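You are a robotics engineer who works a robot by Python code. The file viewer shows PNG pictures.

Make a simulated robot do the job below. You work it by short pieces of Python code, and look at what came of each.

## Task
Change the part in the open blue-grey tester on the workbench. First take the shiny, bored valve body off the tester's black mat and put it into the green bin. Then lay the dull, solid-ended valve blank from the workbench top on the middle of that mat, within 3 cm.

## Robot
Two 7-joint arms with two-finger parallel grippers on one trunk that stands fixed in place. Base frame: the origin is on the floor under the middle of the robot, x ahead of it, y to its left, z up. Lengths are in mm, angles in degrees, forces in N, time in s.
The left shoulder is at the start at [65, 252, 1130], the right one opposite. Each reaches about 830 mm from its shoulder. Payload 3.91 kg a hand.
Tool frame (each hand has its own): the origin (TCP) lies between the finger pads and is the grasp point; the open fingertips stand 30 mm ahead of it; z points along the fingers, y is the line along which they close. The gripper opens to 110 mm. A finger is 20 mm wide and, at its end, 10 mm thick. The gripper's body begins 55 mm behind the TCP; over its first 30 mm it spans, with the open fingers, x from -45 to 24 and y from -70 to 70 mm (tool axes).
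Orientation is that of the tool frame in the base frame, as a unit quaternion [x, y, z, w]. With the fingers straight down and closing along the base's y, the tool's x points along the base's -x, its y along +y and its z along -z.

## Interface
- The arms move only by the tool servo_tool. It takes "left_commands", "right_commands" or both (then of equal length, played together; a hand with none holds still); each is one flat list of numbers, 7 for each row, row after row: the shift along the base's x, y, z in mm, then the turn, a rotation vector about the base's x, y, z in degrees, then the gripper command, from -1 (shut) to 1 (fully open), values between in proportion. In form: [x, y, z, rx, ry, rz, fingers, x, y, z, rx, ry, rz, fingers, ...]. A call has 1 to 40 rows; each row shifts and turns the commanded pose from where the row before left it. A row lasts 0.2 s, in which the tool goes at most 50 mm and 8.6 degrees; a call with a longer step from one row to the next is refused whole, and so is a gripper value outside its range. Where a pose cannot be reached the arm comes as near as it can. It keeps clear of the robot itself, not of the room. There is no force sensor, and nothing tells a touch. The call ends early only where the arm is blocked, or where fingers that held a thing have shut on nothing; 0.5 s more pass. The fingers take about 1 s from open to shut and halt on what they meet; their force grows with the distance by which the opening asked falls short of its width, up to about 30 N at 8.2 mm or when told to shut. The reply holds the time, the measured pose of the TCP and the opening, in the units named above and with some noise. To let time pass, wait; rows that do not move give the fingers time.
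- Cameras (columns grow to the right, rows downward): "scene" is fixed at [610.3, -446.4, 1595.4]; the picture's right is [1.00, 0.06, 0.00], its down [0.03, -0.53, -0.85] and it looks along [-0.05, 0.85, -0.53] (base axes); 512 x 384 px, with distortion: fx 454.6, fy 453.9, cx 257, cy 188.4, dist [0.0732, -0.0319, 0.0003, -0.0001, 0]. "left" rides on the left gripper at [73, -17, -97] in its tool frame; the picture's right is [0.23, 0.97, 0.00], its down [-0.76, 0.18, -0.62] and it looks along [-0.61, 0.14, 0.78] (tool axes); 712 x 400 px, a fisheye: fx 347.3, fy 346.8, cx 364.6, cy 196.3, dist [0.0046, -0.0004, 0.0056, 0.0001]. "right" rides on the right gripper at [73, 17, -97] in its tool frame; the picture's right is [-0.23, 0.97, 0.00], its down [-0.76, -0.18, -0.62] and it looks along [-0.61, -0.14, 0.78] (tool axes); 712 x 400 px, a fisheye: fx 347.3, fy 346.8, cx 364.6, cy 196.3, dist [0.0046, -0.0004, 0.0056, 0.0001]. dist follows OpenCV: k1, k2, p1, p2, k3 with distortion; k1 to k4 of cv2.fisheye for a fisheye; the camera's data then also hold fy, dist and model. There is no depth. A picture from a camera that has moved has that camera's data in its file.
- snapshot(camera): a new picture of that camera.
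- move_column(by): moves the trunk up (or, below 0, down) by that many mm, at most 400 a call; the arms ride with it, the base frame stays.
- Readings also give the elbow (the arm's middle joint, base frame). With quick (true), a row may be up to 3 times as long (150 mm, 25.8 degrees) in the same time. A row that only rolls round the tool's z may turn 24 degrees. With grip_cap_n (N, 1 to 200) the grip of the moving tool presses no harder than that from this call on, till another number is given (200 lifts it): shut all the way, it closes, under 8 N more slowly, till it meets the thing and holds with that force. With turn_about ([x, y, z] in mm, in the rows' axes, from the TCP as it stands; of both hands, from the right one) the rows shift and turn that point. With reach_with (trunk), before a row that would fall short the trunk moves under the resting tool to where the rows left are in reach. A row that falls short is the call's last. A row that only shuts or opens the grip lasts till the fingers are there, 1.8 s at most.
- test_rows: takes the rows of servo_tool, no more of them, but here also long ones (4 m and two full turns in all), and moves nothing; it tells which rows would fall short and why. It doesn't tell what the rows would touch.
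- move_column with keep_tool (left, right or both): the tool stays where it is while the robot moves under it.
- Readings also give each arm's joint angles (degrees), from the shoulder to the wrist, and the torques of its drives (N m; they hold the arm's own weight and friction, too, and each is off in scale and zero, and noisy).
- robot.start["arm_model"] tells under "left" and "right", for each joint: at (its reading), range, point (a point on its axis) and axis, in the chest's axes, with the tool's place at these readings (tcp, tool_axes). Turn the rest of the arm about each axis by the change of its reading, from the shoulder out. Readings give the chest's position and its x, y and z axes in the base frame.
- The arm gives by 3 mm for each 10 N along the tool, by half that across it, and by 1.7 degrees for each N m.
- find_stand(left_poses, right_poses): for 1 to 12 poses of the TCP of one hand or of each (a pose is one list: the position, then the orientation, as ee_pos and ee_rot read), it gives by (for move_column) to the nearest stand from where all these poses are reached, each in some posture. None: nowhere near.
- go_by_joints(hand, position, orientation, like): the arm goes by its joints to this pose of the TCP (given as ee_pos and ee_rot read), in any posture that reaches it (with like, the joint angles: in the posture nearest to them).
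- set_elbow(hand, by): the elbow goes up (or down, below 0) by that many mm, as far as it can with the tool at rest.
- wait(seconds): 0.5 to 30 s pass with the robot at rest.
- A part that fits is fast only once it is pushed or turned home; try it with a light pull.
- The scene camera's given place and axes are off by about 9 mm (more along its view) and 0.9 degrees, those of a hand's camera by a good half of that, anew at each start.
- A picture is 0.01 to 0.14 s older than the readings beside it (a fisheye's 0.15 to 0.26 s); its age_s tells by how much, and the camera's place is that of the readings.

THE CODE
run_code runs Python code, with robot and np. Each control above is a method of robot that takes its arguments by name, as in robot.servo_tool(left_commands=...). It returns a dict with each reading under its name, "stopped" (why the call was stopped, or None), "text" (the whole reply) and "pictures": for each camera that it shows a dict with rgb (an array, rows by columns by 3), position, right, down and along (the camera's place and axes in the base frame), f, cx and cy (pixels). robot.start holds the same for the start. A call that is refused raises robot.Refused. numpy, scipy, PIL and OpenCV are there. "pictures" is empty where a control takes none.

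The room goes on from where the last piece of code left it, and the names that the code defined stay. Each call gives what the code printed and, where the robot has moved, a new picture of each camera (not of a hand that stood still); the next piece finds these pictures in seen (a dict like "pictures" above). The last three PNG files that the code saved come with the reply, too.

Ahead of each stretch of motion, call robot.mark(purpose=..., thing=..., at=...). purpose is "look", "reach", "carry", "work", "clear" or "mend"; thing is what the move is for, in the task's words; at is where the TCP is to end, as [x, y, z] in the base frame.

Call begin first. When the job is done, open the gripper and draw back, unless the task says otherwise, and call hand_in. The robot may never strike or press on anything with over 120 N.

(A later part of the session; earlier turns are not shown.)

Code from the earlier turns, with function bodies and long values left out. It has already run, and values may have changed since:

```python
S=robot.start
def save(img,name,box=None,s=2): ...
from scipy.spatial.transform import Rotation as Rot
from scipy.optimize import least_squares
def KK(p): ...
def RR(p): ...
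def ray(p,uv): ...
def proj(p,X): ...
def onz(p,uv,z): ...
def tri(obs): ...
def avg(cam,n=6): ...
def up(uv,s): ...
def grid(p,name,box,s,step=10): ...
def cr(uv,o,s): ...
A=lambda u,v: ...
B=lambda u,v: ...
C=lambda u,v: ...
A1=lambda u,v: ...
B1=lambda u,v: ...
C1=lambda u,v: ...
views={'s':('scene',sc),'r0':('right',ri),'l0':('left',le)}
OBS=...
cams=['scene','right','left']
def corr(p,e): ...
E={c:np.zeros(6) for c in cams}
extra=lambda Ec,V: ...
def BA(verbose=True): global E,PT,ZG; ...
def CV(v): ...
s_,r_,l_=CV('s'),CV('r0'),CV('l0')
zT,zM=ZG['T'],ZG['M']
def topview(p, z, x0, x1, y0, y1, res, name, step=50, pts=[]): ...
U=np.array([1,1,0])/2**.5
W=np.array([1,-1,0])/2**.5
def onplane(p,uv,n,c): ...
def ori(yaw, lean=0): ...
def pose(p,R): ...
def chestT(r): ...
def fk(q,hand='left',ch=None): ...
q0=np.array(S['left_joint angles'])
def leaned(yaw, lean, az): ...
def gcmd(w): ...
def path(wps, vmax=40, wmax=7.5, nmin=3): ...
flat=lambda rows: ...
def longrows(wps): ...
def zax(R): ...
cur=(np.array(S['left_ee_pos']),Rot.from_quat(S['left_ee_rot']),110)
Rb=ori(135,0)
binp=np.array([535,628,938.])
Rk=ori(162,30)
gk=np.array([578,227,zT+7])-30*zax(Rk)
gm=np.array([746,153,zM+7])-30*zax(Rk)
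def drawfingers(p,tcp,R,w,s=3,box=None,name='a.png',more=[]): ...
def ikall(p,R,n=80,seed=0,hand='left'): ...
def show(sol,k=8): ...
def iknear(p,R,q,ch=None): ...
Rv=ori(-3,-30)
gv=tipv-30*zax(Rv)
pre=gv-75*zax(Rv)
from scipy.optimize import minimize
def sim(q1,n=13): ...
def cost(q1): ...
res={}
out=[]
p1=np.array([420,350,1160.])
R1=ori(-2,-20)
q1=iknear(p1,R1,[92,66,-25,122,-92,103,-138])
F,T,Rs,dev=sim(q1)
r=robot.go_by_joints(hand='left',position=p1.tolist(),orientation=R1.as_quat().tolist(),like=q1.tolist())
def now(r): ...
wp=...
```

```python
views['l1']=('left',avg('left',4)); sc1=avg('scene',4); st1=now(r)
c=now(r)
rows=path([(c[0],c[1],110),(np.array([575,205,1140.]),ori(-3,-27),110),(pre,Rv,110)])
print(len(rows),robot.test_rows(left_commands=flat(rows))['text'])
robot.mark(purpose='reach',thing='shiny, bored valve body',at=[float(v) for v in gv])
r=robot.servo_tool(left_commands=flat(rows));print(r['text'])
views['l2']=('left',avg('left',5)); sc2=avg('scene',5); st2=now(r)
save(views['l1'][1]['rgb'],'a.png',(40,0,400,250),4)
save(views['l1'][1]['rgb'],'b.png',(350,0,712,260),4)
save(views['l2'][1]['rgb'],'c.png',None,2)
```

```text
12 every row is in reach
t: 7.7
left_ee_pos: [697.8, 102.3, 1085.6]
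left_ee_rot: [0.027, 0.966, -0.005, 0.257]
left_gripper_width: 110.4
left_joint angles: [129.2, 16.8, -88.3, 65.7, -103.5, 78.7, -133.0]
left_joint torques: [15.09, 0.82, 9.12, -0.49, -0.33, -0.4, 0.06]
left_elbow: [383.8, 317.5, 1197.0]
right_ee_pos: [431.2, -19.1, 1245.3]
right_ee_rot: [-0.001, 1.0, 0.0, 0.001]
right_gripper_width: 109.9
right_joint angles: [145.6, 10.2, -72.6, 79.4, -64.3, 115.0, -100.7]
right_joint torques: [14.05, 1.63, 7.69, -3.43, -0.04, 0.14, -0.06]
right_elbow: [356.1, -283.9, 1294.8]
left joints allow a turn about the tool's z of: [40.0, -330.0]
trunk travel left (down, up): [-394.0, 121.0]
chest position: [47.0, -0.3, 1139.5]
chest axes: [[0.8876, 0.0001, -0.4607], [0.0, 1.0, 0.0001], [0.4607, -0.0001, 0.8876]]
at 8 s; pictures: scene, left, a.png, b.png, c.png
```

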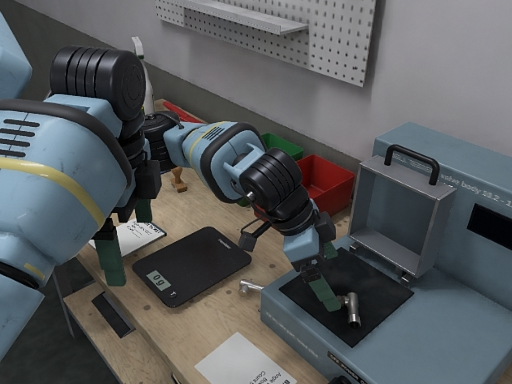

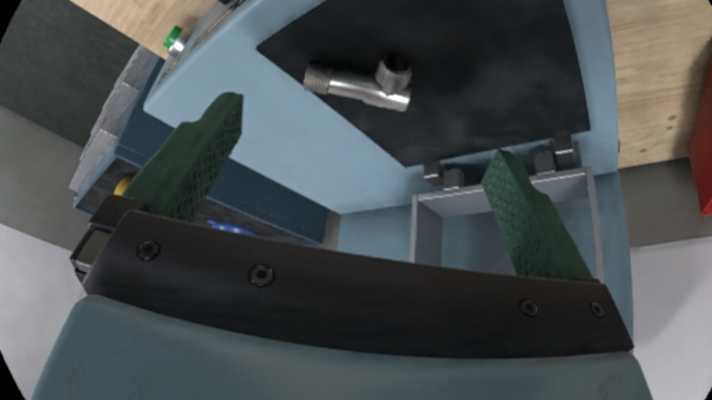

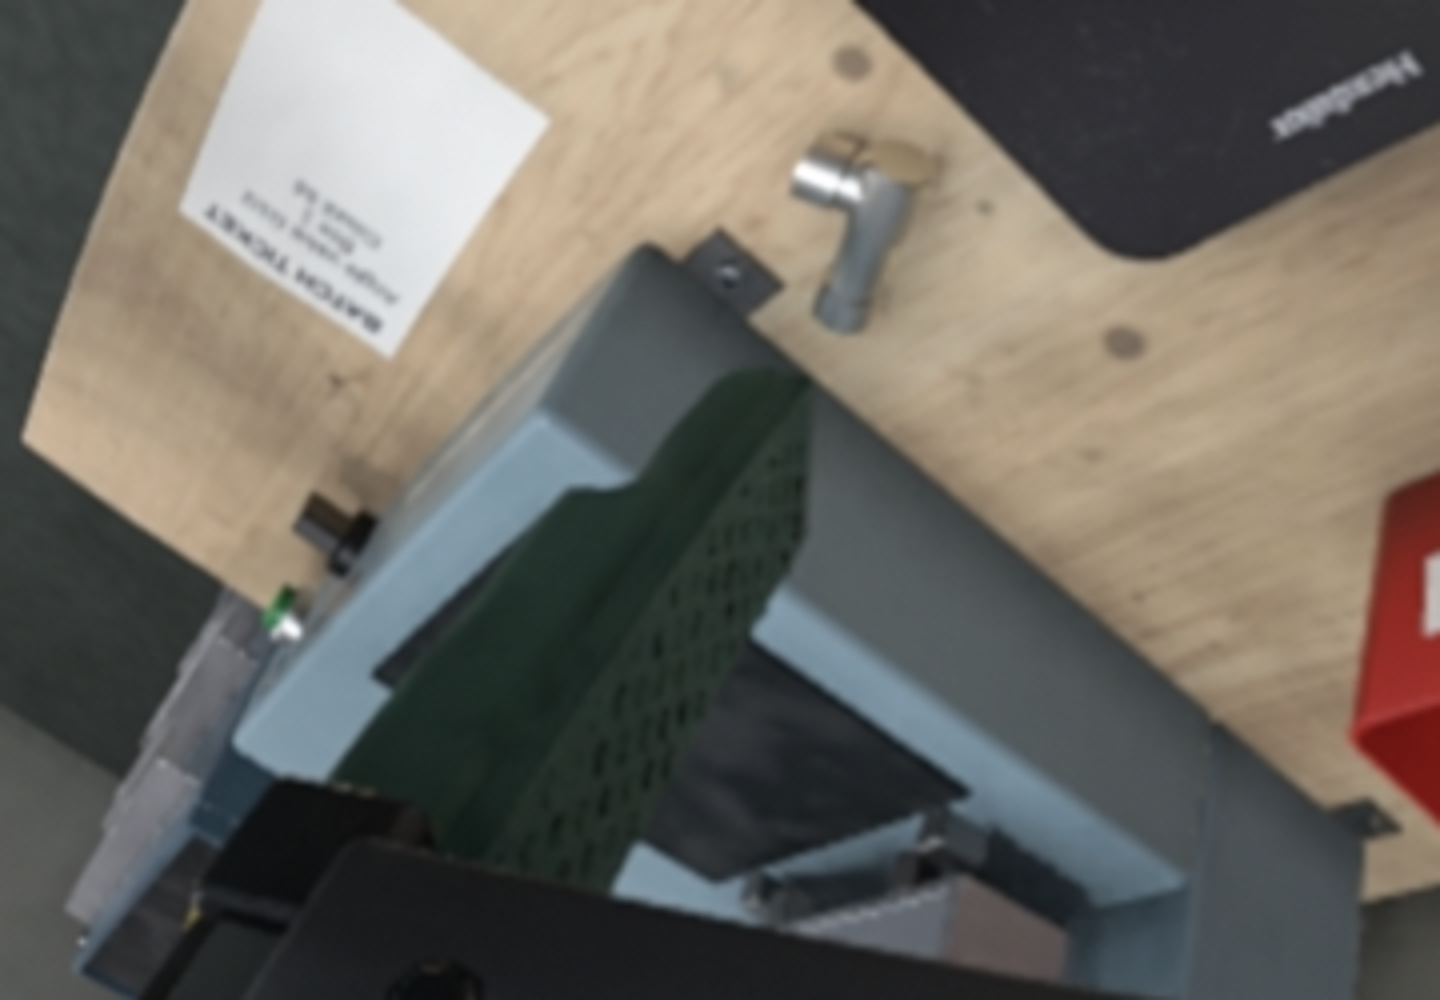

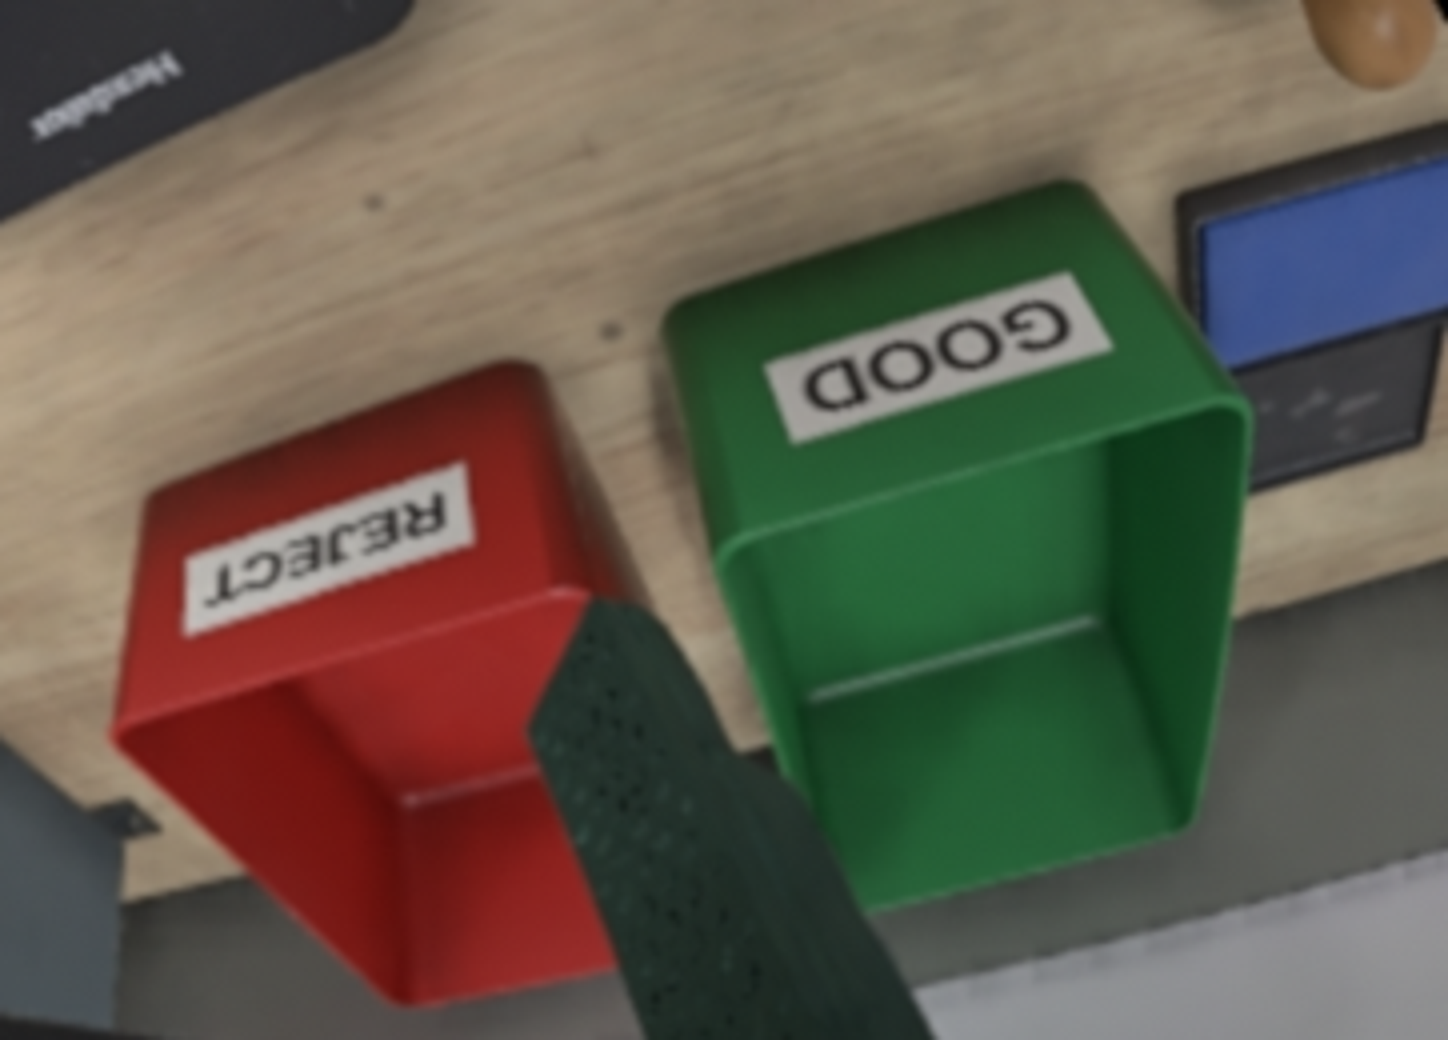

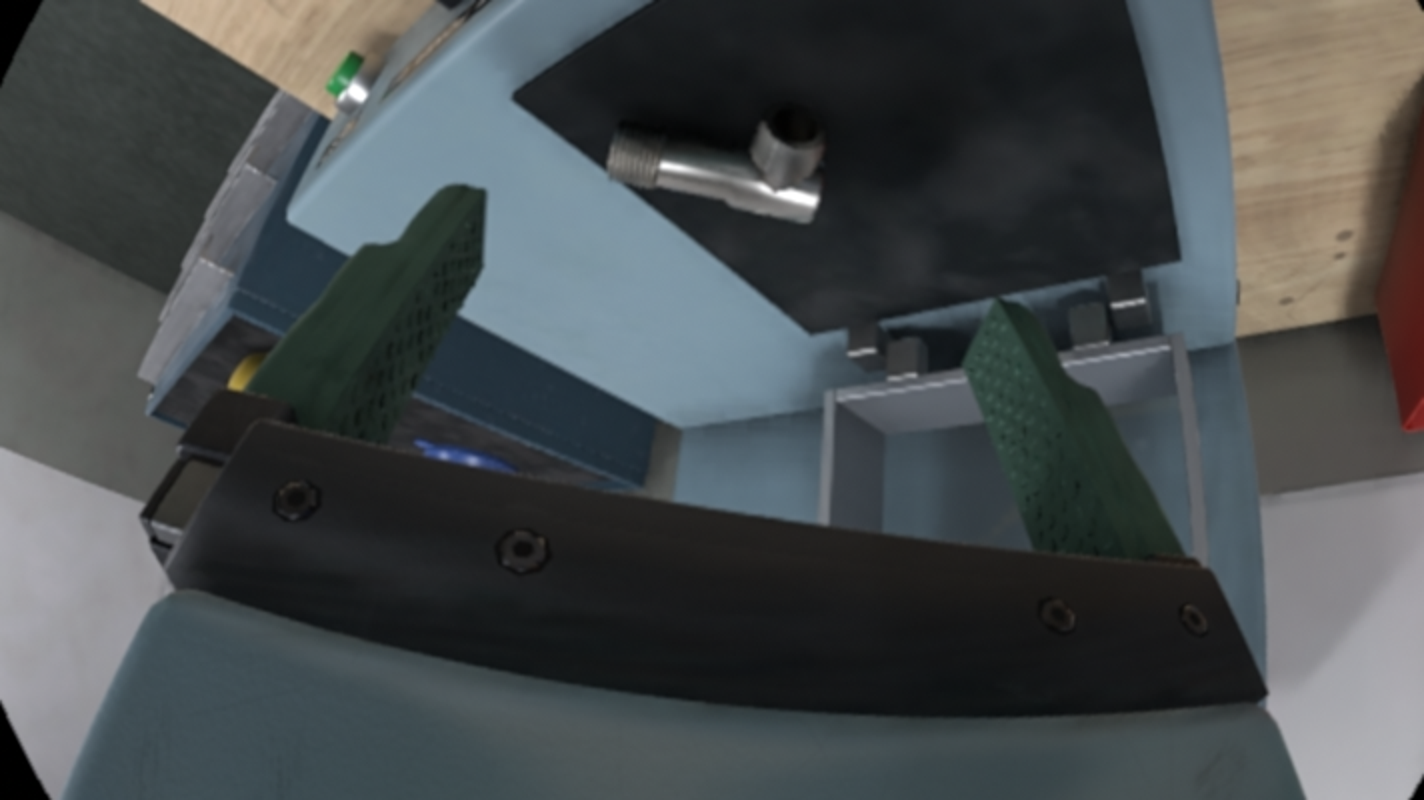

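```python
rr=robot.snapshot(camera='left');print(rr['text'])
print(views['l2'][1]['position'],rr['pictures']['left']['position'], st2[1].inv().apply(views['l2'][1]['position']-st2[0]), st1[1].inv().apply(views['l1'][1]['position']-st1[0]))
D=lambda u,v:cr((u,v),(40,0),4); F_=lambda u,v:cr((u,v),(350,0),4)
def add(n,v,uv,g=None):
    OBS.setdefault(n,(g,{}))[1][v]=np.array(uv,float)
for n,uv in dict(knotA=D(852,62),knotB=D(1124,342),spk3=D(986,207),paper2=D(552,122),matFR=D(371,674),spk1=F_(374,202),spk2=F_(611,330),rejTL=F_(475,544),rejBL=F_(466,462),rejTR=F_(184,637),rejBR=F_(186,557),goodTL=F_(1113,348),goodBL=F_(1071,271),logo=F_(106,97)).items(): add(n,'l1',uv)
add('goodTR','l1',F_(792,445));add('goodTR','s',A(626,357));add('goodBR','l1',F_(764,363));add('goodBR','s',A(629,405))
add('paper3','l1',D(391,360),'T');add('paper3','r0',up((847,328),2));add('paper4','l1',D(179,209),'T');add('paper4','r0',up((724,271),2));add('paper4','l0',up((309,262),2))
add('matBL','l1',D(972,795),'M');add('matBL','s',A1(727,100));add('matBL','l2',up((1181,260),2))
add('matBR','l1',D(714,883),'M');add('matBR','s',A1(1168,377));add('matBR','l2',up((811,335),2))
add('matFR','l2',up((511,97),2));add('spk4','l2',up((1345,236),2));add('spk5','l2',up((1340,256),2))
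add('spk6','l2',up((1287,301),2),'T');add('spk6','r0',B(811,999))
add('foot1','l1',D(719,228));add('foot1','l0',C1(484,288));add('foot2','l1',D(785,286));add('foot2','l0',C1(549,355))
BA()
save(views['l2'][1]['rgb'],'a.png',(240,20,440,180),7)
drawfingers(corr(sc2,E['scene']),st2[0],st2[1],110.2,9,(270,230,390,345),'b.png')
drawfingers(CV('l2'),st2[0],st2[1],110.2,3,(130,30,630,300),'c.png')
```

```text
taken
[ 584.4   93.6 1134.5] [ 584.4   93.6 1134.5] [ 73.52842047 -14.6877013  -98.51041983] [ 72.39807372 -17.87386861 -99.19649058]
cost 48.93268668271462 {'scene': array([  3.74,   1.08, -17.14,  -0.98,   0.1 ,  -0.14]), 'right': array([ 0.93, -1.12, -5.07,  0.37,  0.2 ,  0.45]), 'left': array([-0.45,  1.95, -3.74, -0.34, -0.12, -0.27])} {'M': np.float64(986.9570193310764), 'T': np.float64(899.2653245580171)} sd z [2.3 2.5] sd pt0 [2.2 2.3 2.5]
knotA [516.6 220.5 899.3] [0.2, 0.2, 0.1, 0.3]
knotB [605.8 306.1 899.3] [0.3, 0.0, 0.1, 0.2]
knotC [357.3 169.8 899.3] [0.3, 0.2]
spk1 [516.4 434.2 899.3] [0.2, 0.1, 0.3, 0.2]
spk2 [536.3 518.5 899.3] [0.3, 0.4, 0.2, 0.2]
spk3 [561.5 260.3 899.3] [0.1, 0.2, 0.1]
spk4 [770.1 468.3 899.2] [0.1, 0.2, 0.1]
spk5 [786.8 484.2 899.2] [0.2, 0.3, 0.2]
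paper1 [476.8  41.2 899.3] [0.2, 0.3, 0.4]
paper2 [545.6 120.5 899.3] [0.2, 0.2, 0.1]
matFL [620.1 149.6 986.9] [0.2, 0.2]
matFR [741.1  29.  986.8] [0.5, 0.0, 0.4, 0.1]
rejTL [565.1 475.5 975.6] [0.7, 0.3, 0.3, 0.4]
rejBL [564.7 476.2 944.5] [0.2, 0.1, 0.3, 0.1]
rejTR [629.8 410.9 975.3] [0.7, 0.1, 0.7, 0.4]
rejBR [629.1 410.5 944.7] [0.0, 0.2, 0.7, 0.4]
goodTL [435.8 604.6 975.7] [0.2, 0.2, 0.2]
goodBL [435.1 605.1 945. ] [0.3, 0.5, 0.3]
stamp [328.9 618.8 960.7] [0.1, 0.0]
logo [492.9 354.3 918.1] [0.1, 0.4, 0.8, 0.3]
pad [344.8 399.8 905. ] [0.1, 0.0]
disp1 [338.1 241.3 917.3] [0.3, 0.2]
disp2 [356.1 259.  918.7] [0.8, 0.5]
disp3 [398.7 216.1 918.6] [0.2, 0.1]
disp4 [379.9 198.4 916.7] [1.2, 0.7]
goodTR [500.8 539.5 976.1] [0.1, 0.4]
goodBR [500.8 540.3 944. ] [0.1, 0.2]
paper3 [657.8  24.  899.3] [0.0, 0.0]
paper4 [588.  -56.7 899.1] [0.8, 0.3, 0.3]
matBL [747.9 277.  987.1] [0.5, 0.6, 0.2]
matBR [868.5 156.5 987.1] [0.6, 0.3, 0.2]
spk6 [846.2 493.7 899.2] [0.1, 0.2]
foot1 [583.2 173.1 897.6] [0.0, 0.0]
foot2 [600.9 195.2 901.1] [0.3, 0.4]
at 8 s; pictures: a.png, b.png, c.png
```

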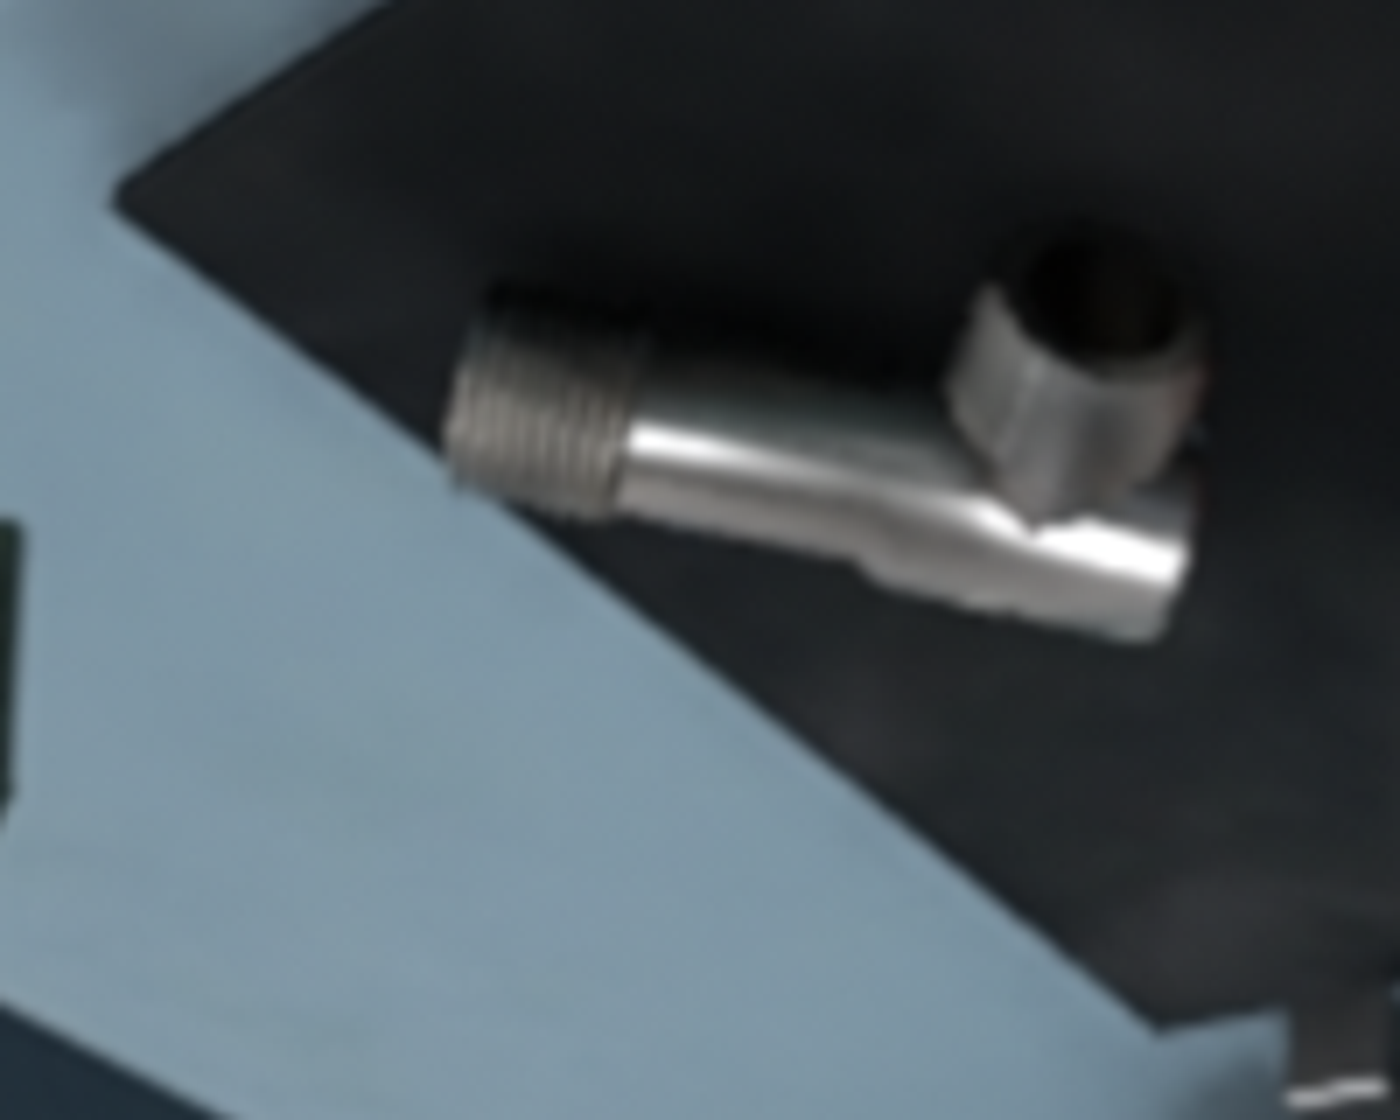

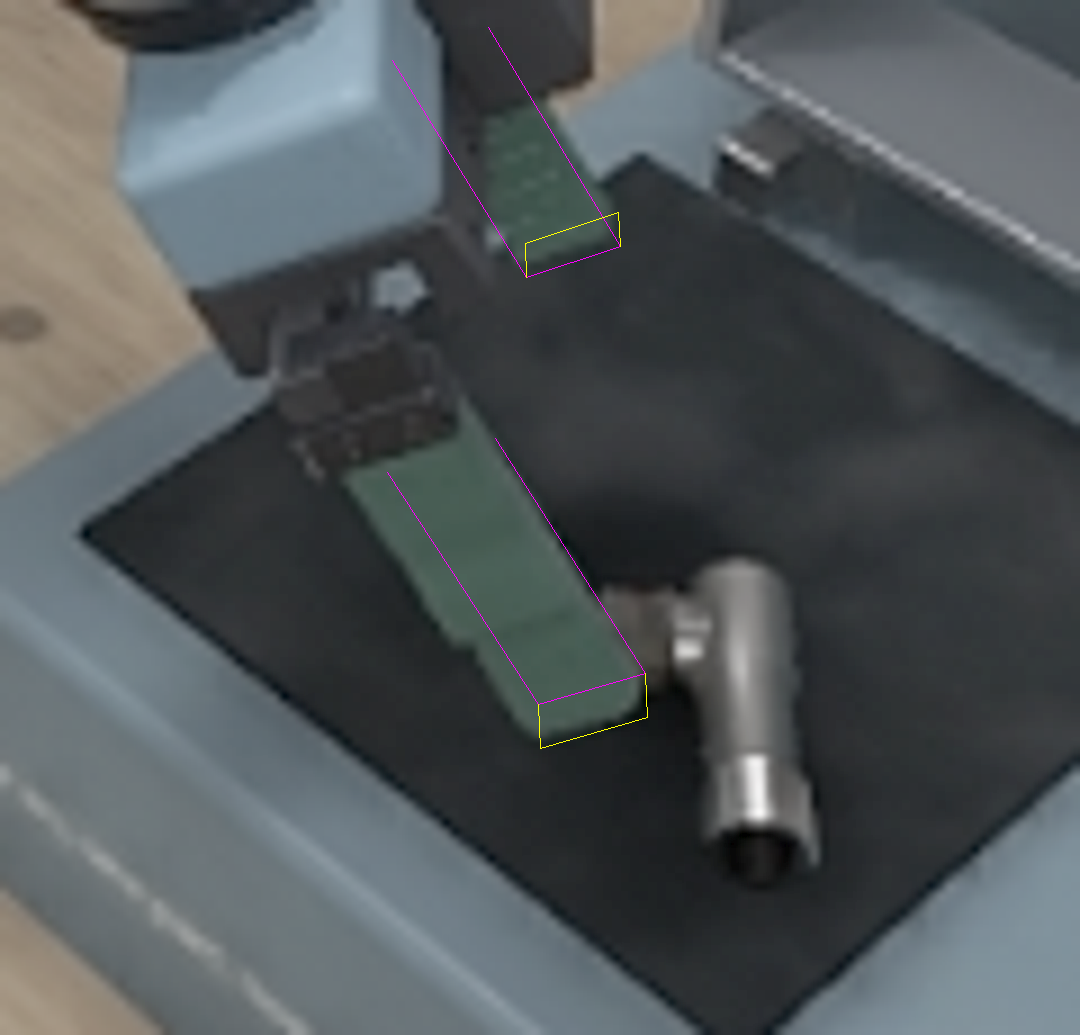

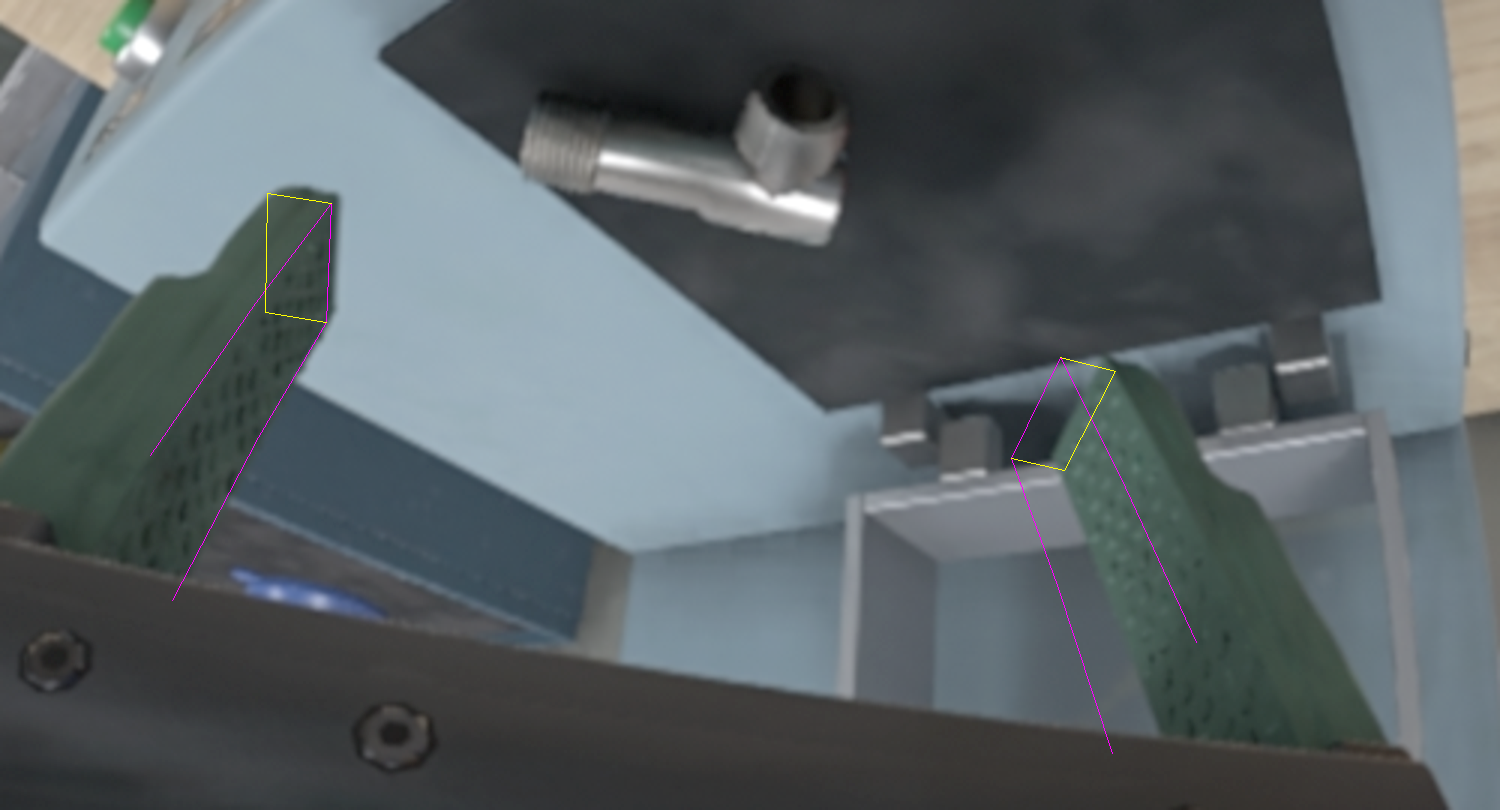

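```python
import inspect
G_=lambda u,v:cr((u,v),(130,30),3)
tipsT=np.array([[10,-55.1,30],[-10,-55.1,30],[10,55.1,30],[-10,55.1,30]])
tipsUV=np.array([G_(339,194),G_(335,315),G_(1098,353),G_(1052,460)])
st0=(np.array(S['left_ee_pos']),Rot.from_quat(S['left_ee_rot']))
TS={'l0':st0,'l1':st1,'l2':st2}
H=lambda u,v:cr((u,v),(270,230),9); H0=lambda u,v:cr((u,v),(70,170),7)
rp,rR=np.array(S['right_ee_pos']),Rot.from_quat(S['right_ee_rot'])
def extra(Ec,V):
    o=[]
    for v,s in TS.items():
        d=proj(V[v],s[1].apply(tipsT)+s[0])-tipsUV;m=d.mean(0)
        o+= [m/3.5,(d-m).ravel()/2.5]
    o.append((proj(V['s'],st2[1].apply([0,55.1,30])+st2[0])[0]-H(570,253))/1.2)
    o.append((proj(V['s'],rR.apply([0,55,30])+rp)[0]-H0(522,367))/1.2)
    return o
def BA(verbose=True):
    global E,PT,ZG,EV
    names=list(OBS);groups=sorted({g for g,_ in OBS.values() if g})
    X0=[tri([(corr(views[v][1],E[views[v][0]]),uv) for v,uv in OBS[n][1].items()])[0] for n in names]
    z0=[np.mean([X0[i][2] for i,n in enumerate(names) if OBS[n][0]==g]) for g in groups]
    vn=[v for v in views if views[v][0]!='scene']
    x0=np.r_[np.concatenate([E[c] for c in cams]),z0,np.ravel(X0),np.zeros(6*len(vn))]
    ng=len(groups);nn=len(names)
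    def f(x,ret=False):
        Ec={c:x[6*i:6*i+6] for i,c in enumerate(cams)};zs=dict(zip(groups,x[18:18+ng]));X=x[18+ng:18+ng+3*nn].reshape(-1,3)
        ev=dict(zip(vn,x[18+ng+3*nn:].reshape(-1,6)))
        V={v:corr(p,Ec[c]+ev.get(v,0)) for v,(c,p) in views.items()}
        r=[Ec['scene']/np.array([5,5,9,.55,.55,.55]),Ec['right']/np.array([3,3,4,.3,.3,.3]),Ec['left']/np.array([3,3,4,.3,.3,.3])]
        for v in vn: r.append(ev[v]/np.array([1,1,1,.15,.15,.15]))
        rep={}
        for n,Xi in zip(names,X):
            g,o=OBS[n]
            for v,uv in o.items():
                d=proj(V[v],Xi)[0]-uv; r.append(d/.35); rep.setdefault(n,[]).append(round(float(np.linalg.norm(d)),1))
            if g: r.append([(Xi[2]-zs[g])/.3])
        r+=extra(Ec,V)
        if ret: return Ec,zs,dict(zip(names,X)),rep,ev
        return np.concatenate(r)
    s=least_squares(f,x0,loss='soft_l1',f_scale=2.)
    E,ZG,PT,rep,EV=f(s.x,True)
    sd=np.sqrt(np.diag(np.linalg.inv(s.jac.T@s.jac)))
    print('cost',s.cost,{c:E[c].round(2) for c in cams},ZG,'sd z',sd[18:18+ng].round(1),{v:e.round(2) for v,e in EV.items()})
    for n in names:
        if verbose or max(rep[n])>.9: print(n,PT[n].round(1),rep[n])
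def CV(v): return corr(views[v][1],E[views[v][0]]+EV.get(v,0))
J=lambda u,v:cr((u,v),(240,20),7)
add('matFR','l2',J(108,208));add('matBR','l2',J(1155,1036));add('matFR','s',A1(793,704))
BA(False)
zT,zM=ZG['T'],ZG['M'];s_=CV('s');l2=CV('l2');l1=CV('l1')
print([PT[k].round(1) for k in ['matFL','matFR','matBR','matBL']])
print('bore end',tri([(s_,H(760,848)),(l2,J(475,385))]))
print('side end',tri([(s_,A1(700,428)),(l2,J(1100,292))]))
for h in (9,10,11):
    print(h,'ends',onz(l2,J(475,385),zM+h).round(1),onz(l2,J(1165,535),zM+h).round(1),'side',onz(l2,J(1100,292),zM+h).round(1),'scene',onz(s_,H(760,848),zM+h).round(1),onz(s_,H(742,600),zM+h).round(1))
def truetool(v):
    s=TS[v];p=CV(v)
    return least_squares(lambda t:(proj(p,s[1].apply(tipsT)+t)-tipsUV).ravel(),s[0]).x
for v in TS: print(v,(truetool(v)-TS[v][0]).round(1))
```

```text
cost 53.356371870218226 {'scene': array([  4.83,   3.56, -14.7 ,  -1.03,   0.27,  -0.24]), 'right': array([ 1.55, -0.54, -0.11,  0.16,  0.12,  0.38]), 'left': array([-1.29,  1.54,  2.32, -0.3 , -0.27, -0.26])} {'M': np.float64(985.1681145021862), 'T': np.float64(897.1831169196533)} sd z [1.2 1.4] {'r0': array([ 0.17, -0.06, -0.01,  0.04,  0.03,  0.08]), 'l0': array([-0.76,  0.69,  0.33, -0.23, -0.06,  0.03]), 'l1': array([ 0.82, -0.32,  0.99,  0.05, -0.1 , -0.37]), 'l2': array([-0.19, -0.17, -1.27,  0.06,  0.09,  0.17])}
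disp4 [384.9 197.2 914.1] [1.2, 0.6]
[array([624. , 148.2, 985. ]), array([744.8,  28.4, 985.2]), array([871.8, 154.6, 985.3]), array([751.7, 275.4, 985.2])]
bore end (array([751. ,  65. , 996.4]), [0.6, 0.6])
side end (array([726.8, 115. , 995.4]), [0.1, 0.1])
9 ends [752.8  64.3 994.2] [757.3 127.7 994.2] side [727.9 115.1 994.2] scene [751.9  67.5 994.2] [756.1 129.4 994.2]
10 ends [751.7  64.5 995.2] [756.  127.4 995.2] side [726.9 114.9 995.2] scene [751.7  66.6 995.2] [755.9 128.4 995.2]
11 ends [750.5  64.7 996.2] [754.8 127.2 996.2] side [725.9 114.8 996.2] scene [751.4  65.7 996.2] [755.7 127.5 996.2]
l0 [-1.5 -0.5  2.1]
l1 [-0.3 -0.3  0. ]
l2 [-2.7  2.6  0.2]
at 8 s; pictures: none, as the robot has not moved
```

```python
Rv=ori(-4,-30); gv=np.array([755.4,96.6,zM+7.5])-30*zax(Rv)+[1.5,-1.5,0]
c=now(r)
rows=path([(c[0],c[1],110),(gv,Rv,90)],vmax=20)
print(len(rows),gv)
robot.mark(purpose='reach',thing='shiny, bored valve body',at=gv.tolist())
r=robot.servo_tool(left_commands=flat(rows))
def brief(r): print(r['stopped'],r['t'],r['left_ee_pos'],r['left_ee_rot'],r['left_gripper_width'],r['left_joint angles'],r['left_joint torques'],r['left_elbow'])
brief(r)
views['l3']=('left',avg('left',4)); sc3=avg('scene',4); st3=now(r); TS['l3']=st3
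print(truetool('l3'))
drawfingers(corr(sc3,E['scene']),st3[0],st3[1],st3[2],9,(280,240,400,355),'b.png')
drawfingers(CV('l3'),st3[0],st3[1],st3[2],3,(130,30,630,300),'c.png')
```

```text
6 [ 741.93653925   96.14634711 1018.64887662]
None 9.5 [744.9, 99.0, 1021.1] [0.034, 0.965, -0.009, 0.262] 88.7 [122.7, 9.9, -89.6, 49.9, -105.2, 70.1, -141.5] [16.16, -0.42, 8.13, -0.29, -0.17, -0.4, -0.02] [396.8, 280.5, 1160.7]
[ 745.19324288   98.79370959 1020.60148869]
at 10 s; pictures: scene, left, b.png, c.png
```

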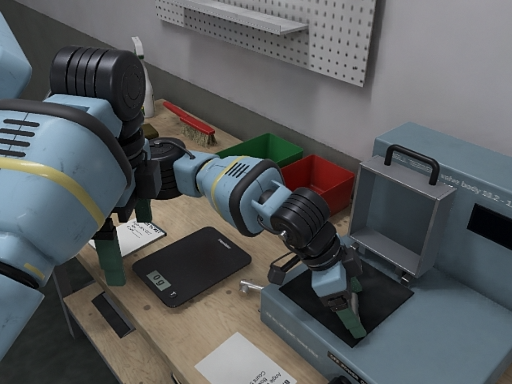

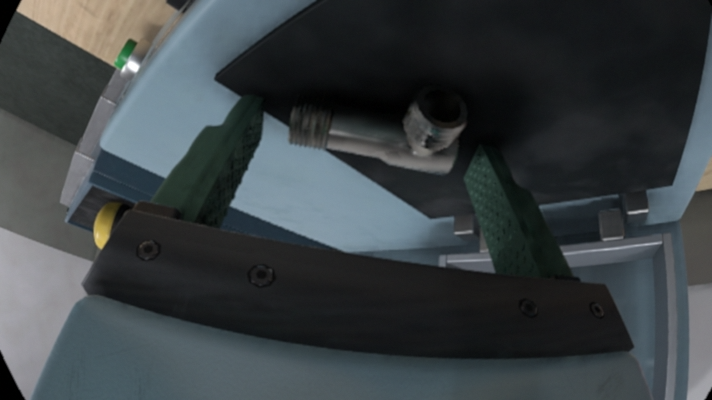

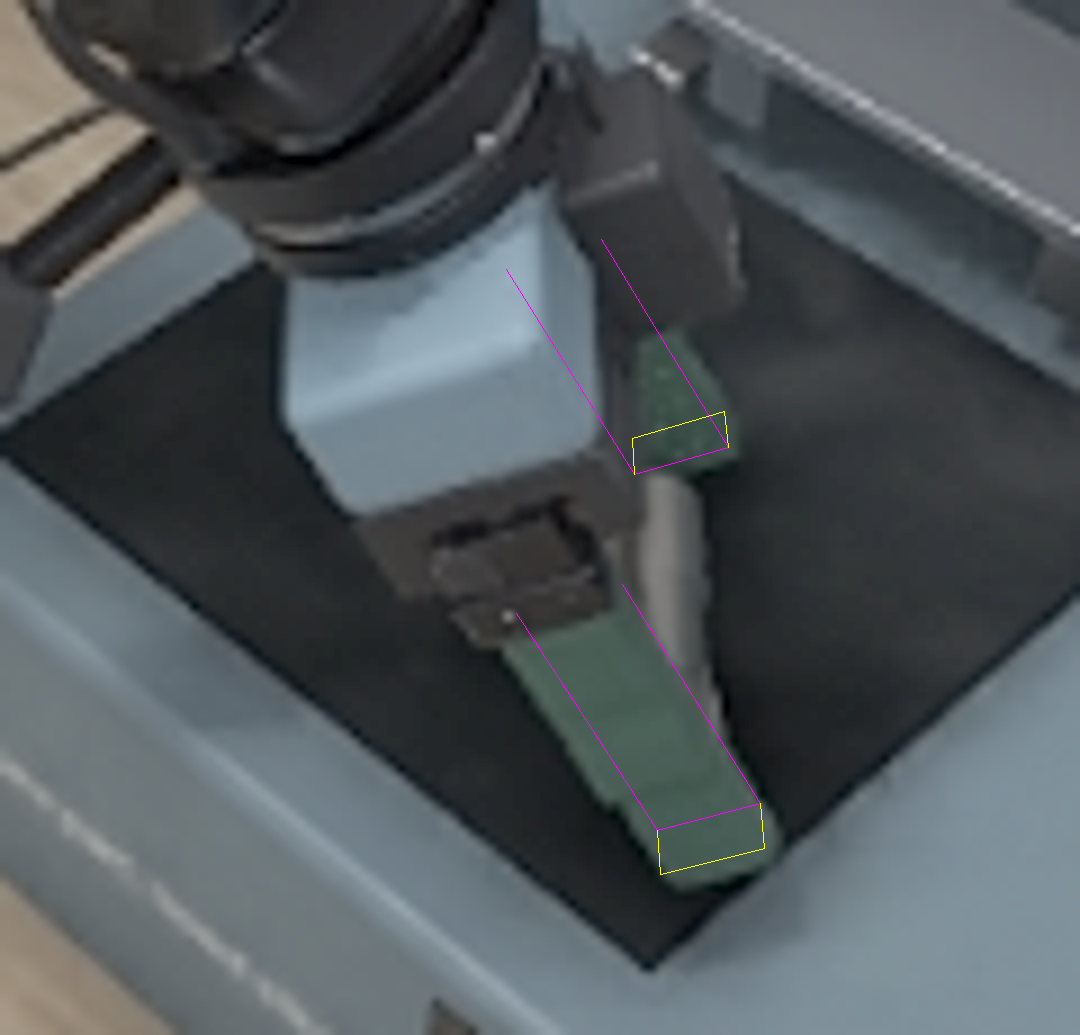

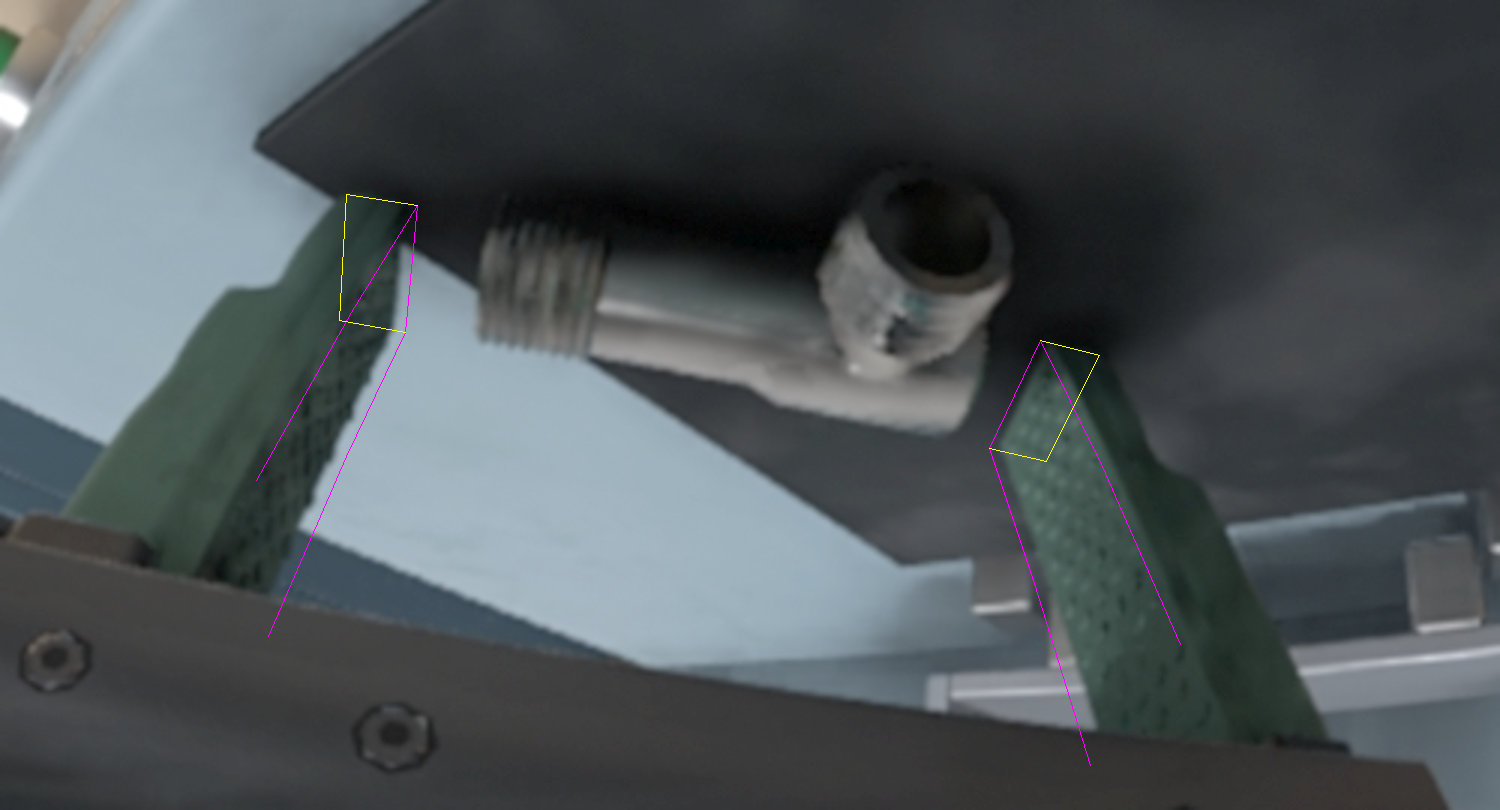

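```python
del TS['l3']
add('matFR','l3',G_(252,147));add('matBR','l3',G_(902,565));add('matBL','l3',(673,185.5))
add('vside','l3',G_(937,229));add('vside','l2',J(1100,292))
BA(False)
zT,zM=ZG['T'],ZG['M'];l3=CV('l3');print(PT['vside'])
w=st3[2]/2
uv3=np.array([G_(406,203),G_(394,330),G_(1050,342),G_(999,449)])
def fit3(x):
    w=x[3]/2;return (proj(l3,st3[1].apply([[10,-w,30],[-10,-w,30],[10,w,30],[-10,w,30]])+x[:3])-uv3).ravel()
# camera place in the tool frame, from the fingertips at full opening
offs=[TS[v][1].inv().apply(CV(v)['position']-truetool(v)) for v in TS];print(np.round(offs,1))
t3=l3['position']-st3[1].apply(np.mean(offs,0));print('true tcp',t3,'tip',t3+30*zax(st3[1]))
for nm,uv in [('bore',G_(500,268)),('top',G_(968,368))]:
    X=onz(l3,uv,zM+10.3);print(nm,X.round(1),st3[1].inv().apply(X-t3).round(1))
```

```text
cost 57.11144726665295 {'scene': array([  4.68,   3.41, -12.37,  -1.03,   0.25,  -0.28]), 'right': array([ 2.05, -0.54,  0.07,  0.14,  0.13,  0.35]), 'left': array([-1.66,  1.09,  2.85, -0.39, -0.31, -0.28])} {'M': np.float64(986.103220977619), 'T': np.float64(898.2411838844882)} sd z [1.1 1.3] {'r0': array([ 0.22, -0.06,  0.  ,  0.03,  0.03,  0.08]), 'l0': array([-0.59,  0.69,  0.37, -0.2 , -0.03,  0.01]), 'l1': array([ 0.81, -0.11,  0.61,  0.09, -0.06, -0.38]), 'l2': array([ 0.32,  0.33, -2.18,  0.09,  0.19,  0.17]), 'l3': array([-0.72, -0.8 ,  0.74, -0.09, -0.15,  0.01])}
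disp4 [385.1 197.1 915. ] [1.2, 0.6]
[ 721.35699818  114.42671542 1000.70672106]
[[ 69.9 -17.6 -96.7]
 [ 69.2 -17.4 -97.2]
 [ 69.3 -18.4 -96.9]]
true tcp [ 746.25664831   97.77131528 1019.53235282] tip [761.39134933  96.71690146 993.65129727]
bore [750.5  65.9 996.4] [  6.1 -31.5  23.2]
top [755.4 130.1 996.4] [ 5.8 32.8 23.5]
at 10 s; pictures: none, as the robot has not moved
```

```python
cmd=[gv+(p1-st1[0])+(pre-st2[0]),Rv]
robot.mark(purpose='reach',thing='shiny, bored valve body',at=(cmd[0]+[-4.5,0,-.5]).tolist())
r=robot.servo_tool(left_commands=[-4.5,0,-.5,0,0,0,gcmd(80), 0,0,0,0,0,0,-1]);brief(r)
cmd[0]=cmd[0]+[-4.5,0,-.5]
stg=now(r)
g1=avg('left',3)
save((255*(g1['rgb']/255.)**.7),'a.png',(130,30,630,300),3)
# bin geometry
l1=CV('l1');s_=CV('s');l0=CV('l0')
for nm,a,b in [('FL',A(497,234),F_(1245,400)),('FR',A(662,333),F_(722,552)),('BR',A(967,198),None),('BL',A(795,114),F_(1190,828))]:
    if b is not None: X,e=tri([(s_,a),(l1,b)]);print(nm,X,e,'u,w',(X@U).round(1),(X@W).round(1))
for nm,uv in [('front',(800,515)),('front',(1150,420)),('left',(1247,520)),('left',(1212,750)),('right',(735,625)),('right',(775,755)),('back',(900,905)),('back',(1150,840))]:
    X=onz(l1,F_(*uv),zT+100);print(nm,X.round(1),'u,w',(X@U).round(1),(X@W).round(1))
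for uv in [(820,695),(1090,620)]:
    X=onplane(l1,F_(*uv),U,962);print('floor',X.round(1))
print('bench back',[(onz(l1,F_(*uv),zT)@U).round() for uv in [(1260,617),(1440,562),(130,903)]])
print('wall stripe',[onplane(l1,F_(*uv),U,u).round() for uv in [(940,985),(1440,855)] for u in (1050,1100,1150)],[onplane(s_,A(*uv),U,u).round() for uv in [(720,10),(1240,255)] for u in (1050,1100,1150)])
```

```text
None 10.6 [740.8, 99.1, 1019.7] [0.033, 0.964, -0.009, 0.262] 63.2 [122.7, 11.2, -89.9, 52.8, -105.7, 70.2, -139.6] [14.84, -0.01, 7.23, -0.26, -0.07, -0.08, 0.03] [397.6, 285.5, 1159.7]
FL [425.7 626.2 993.7] [0.7, 0.7] u,w 743.8 -141.8
FR [525.3 519.6 998.8] [0.2, 0.2] u,w 738.9 4.0
BL [583.2 783.2 996.2] [1.2, 1.2] u,w 966.2 -141.4
front [506.9 532.  998.2] u,w 734.6 -17.7
front [441.7 600.3 998.2] u,w 736.8 -112.2
left [455.  658.1 998.2] u,w 787.1 -143.6
left [541.  744.4 998.2] u,w 908.9 -143.9
right [549.9 539.6 998.2] u,w 770.4 7.3
right [599.4 587.9 998.2] u,w 839.5 8.1
back [668.3 700.  998.2] u,w 967.5 -22.4
back [594.7 770.9 998.2] u,w 965.6 -124.6
floor [673.3 687.2 901.6]
floor [588.1 772.4 900.9]
bench back [np.float64(999.0), np.float64(997.0), np.float64(998.0)]
wall stripe [array([ 718.,  767., 1002.]), array([752., 804., 982.]), array([786., 841., 963.]), array([ 548.,  937., 1002.]), array([568., 988., 983.]), array([ 587., 1039.,  964.])] [array([527., 958., 985.]), array([ 522., 1034.,  952.]), array([ 517., 1109.,  919.]), array([833., 652., 981.]), array([845., 711., 948.]), array([856., 770., 915.])]
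at 11 s; pictures: scene, left, a.png
```

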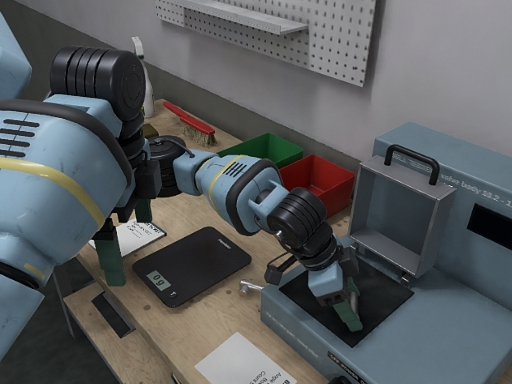

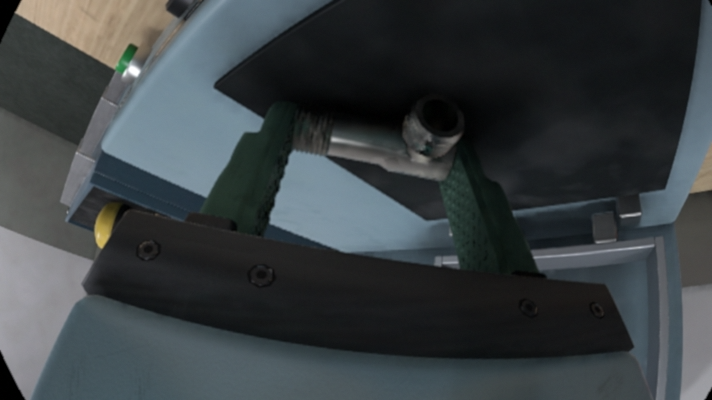

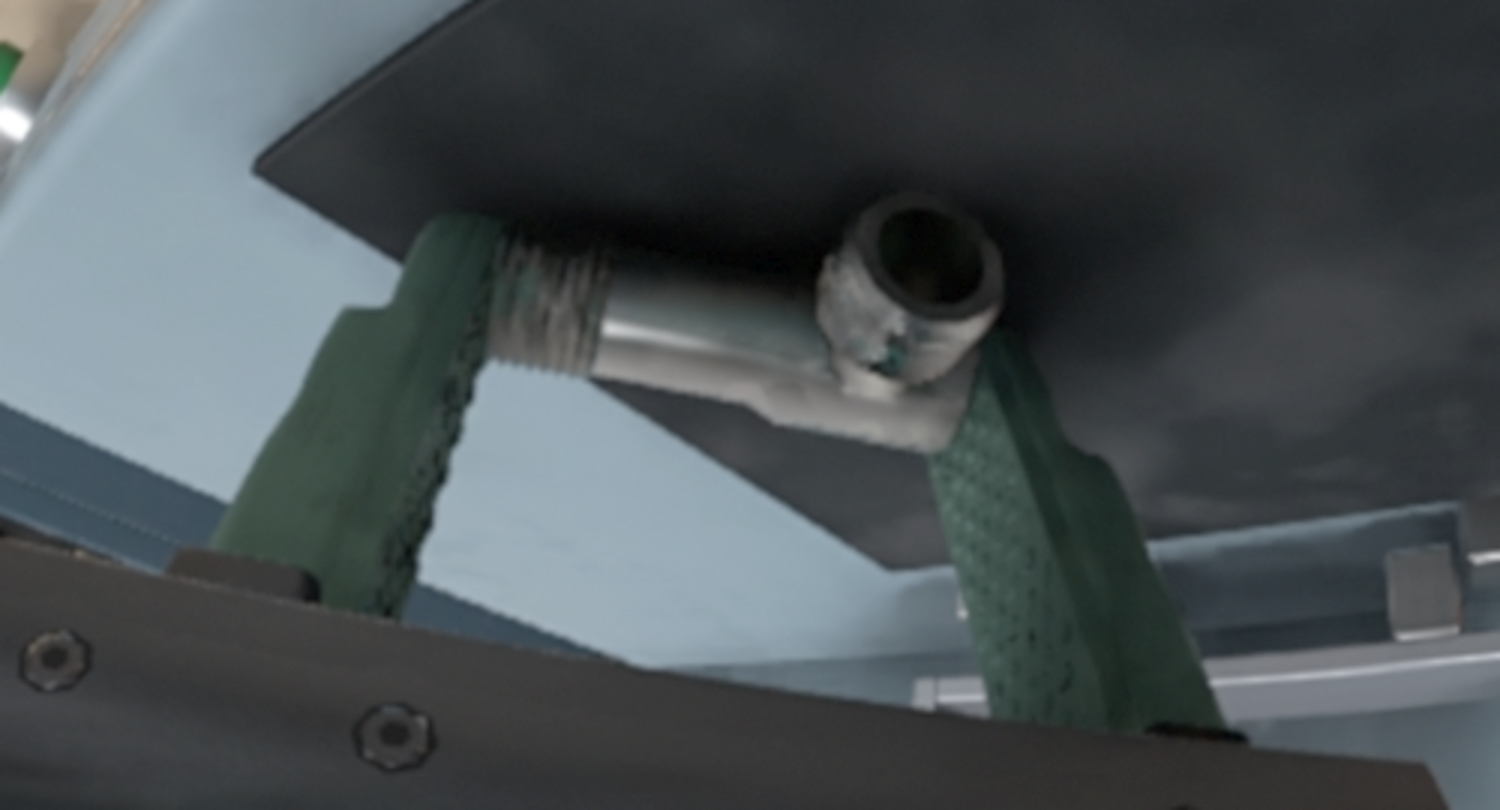

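```python
def uw(u,w,z): return U*u+W*w+np.array([0,0,z])
def go(wps,g0,vmax=40,wmax=7.5,tail=[],nmin=3):
    global r,cmd
    rows=path([(cmd[0],cmd[1],g0)]+wps,vmax,wmax,nmin)
    fl=flat(rows)+list(tail)
    t=robot.test_rows(left_commands=fl)['text'];print(len(rows),t)
    assert t.startswith('every row')
    r=robot.servo_tool(left_commands=fl);brief(r)
    cmd=[np.array(wps[-1][0],float),wps[-1][1]]
    print('off',(np.array(r['left_ee_pos'])-cmd[0]).round(1),np.degrees((Rot.from_quat(r['left_ee_rot'])*cmd[1].inv()).as_rotvec()).round(2))
binp=uw(832,-60,937)
robot.mark(purpose='carry',thing='shiny, bored valve body',at=binp.tolist())
go([(np.array([727,104,1062.]),ori(-2,-29),0),(np.array([610,290,1090.]),ori(58,-14),0),(np.array([550,520,1082.]),ori(116,-3),0),(uw(832,-60,1062),Rb,0)],0)
views['l4']=('left',avg('left',3));st4=now(r)
rim=[np.linspace(uw(*a,998),uw(*b,998),20) for a,b in [((735,8),(966,8)),((966,8),(966,-144)),((966,-144),(735,-144)),((735,-144),(735,8))]]
drawfingers(CV('l4'),st4[0],st4[1],65,2,None,'a.png',rim)
save(avg('scene',3)['rgb'],'b.png',(130,0,400,260),4)
```

```text
22 every row is in reach
stopped in row 12 (left hand): the held thing left the tool; the commanded pose is now the measured one 13.6 [596.5, 326.4, 1089.0] [-0.557, 0.823, 0.053, 0.095] 0.0 [132.5, 41.7, -89.1, 78.7, -93.5, 105.0, -76.6] [13.29, -1.21, 9.99, -0.79, -0.09, 0.13, 0.04] [324.0, 450.7, 1202.3]
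off [  50.6 -304.3   27. ] [ 13.14   1.53 -66.54]
at 14 s; pictures: scene, left, a.png, b.png
```

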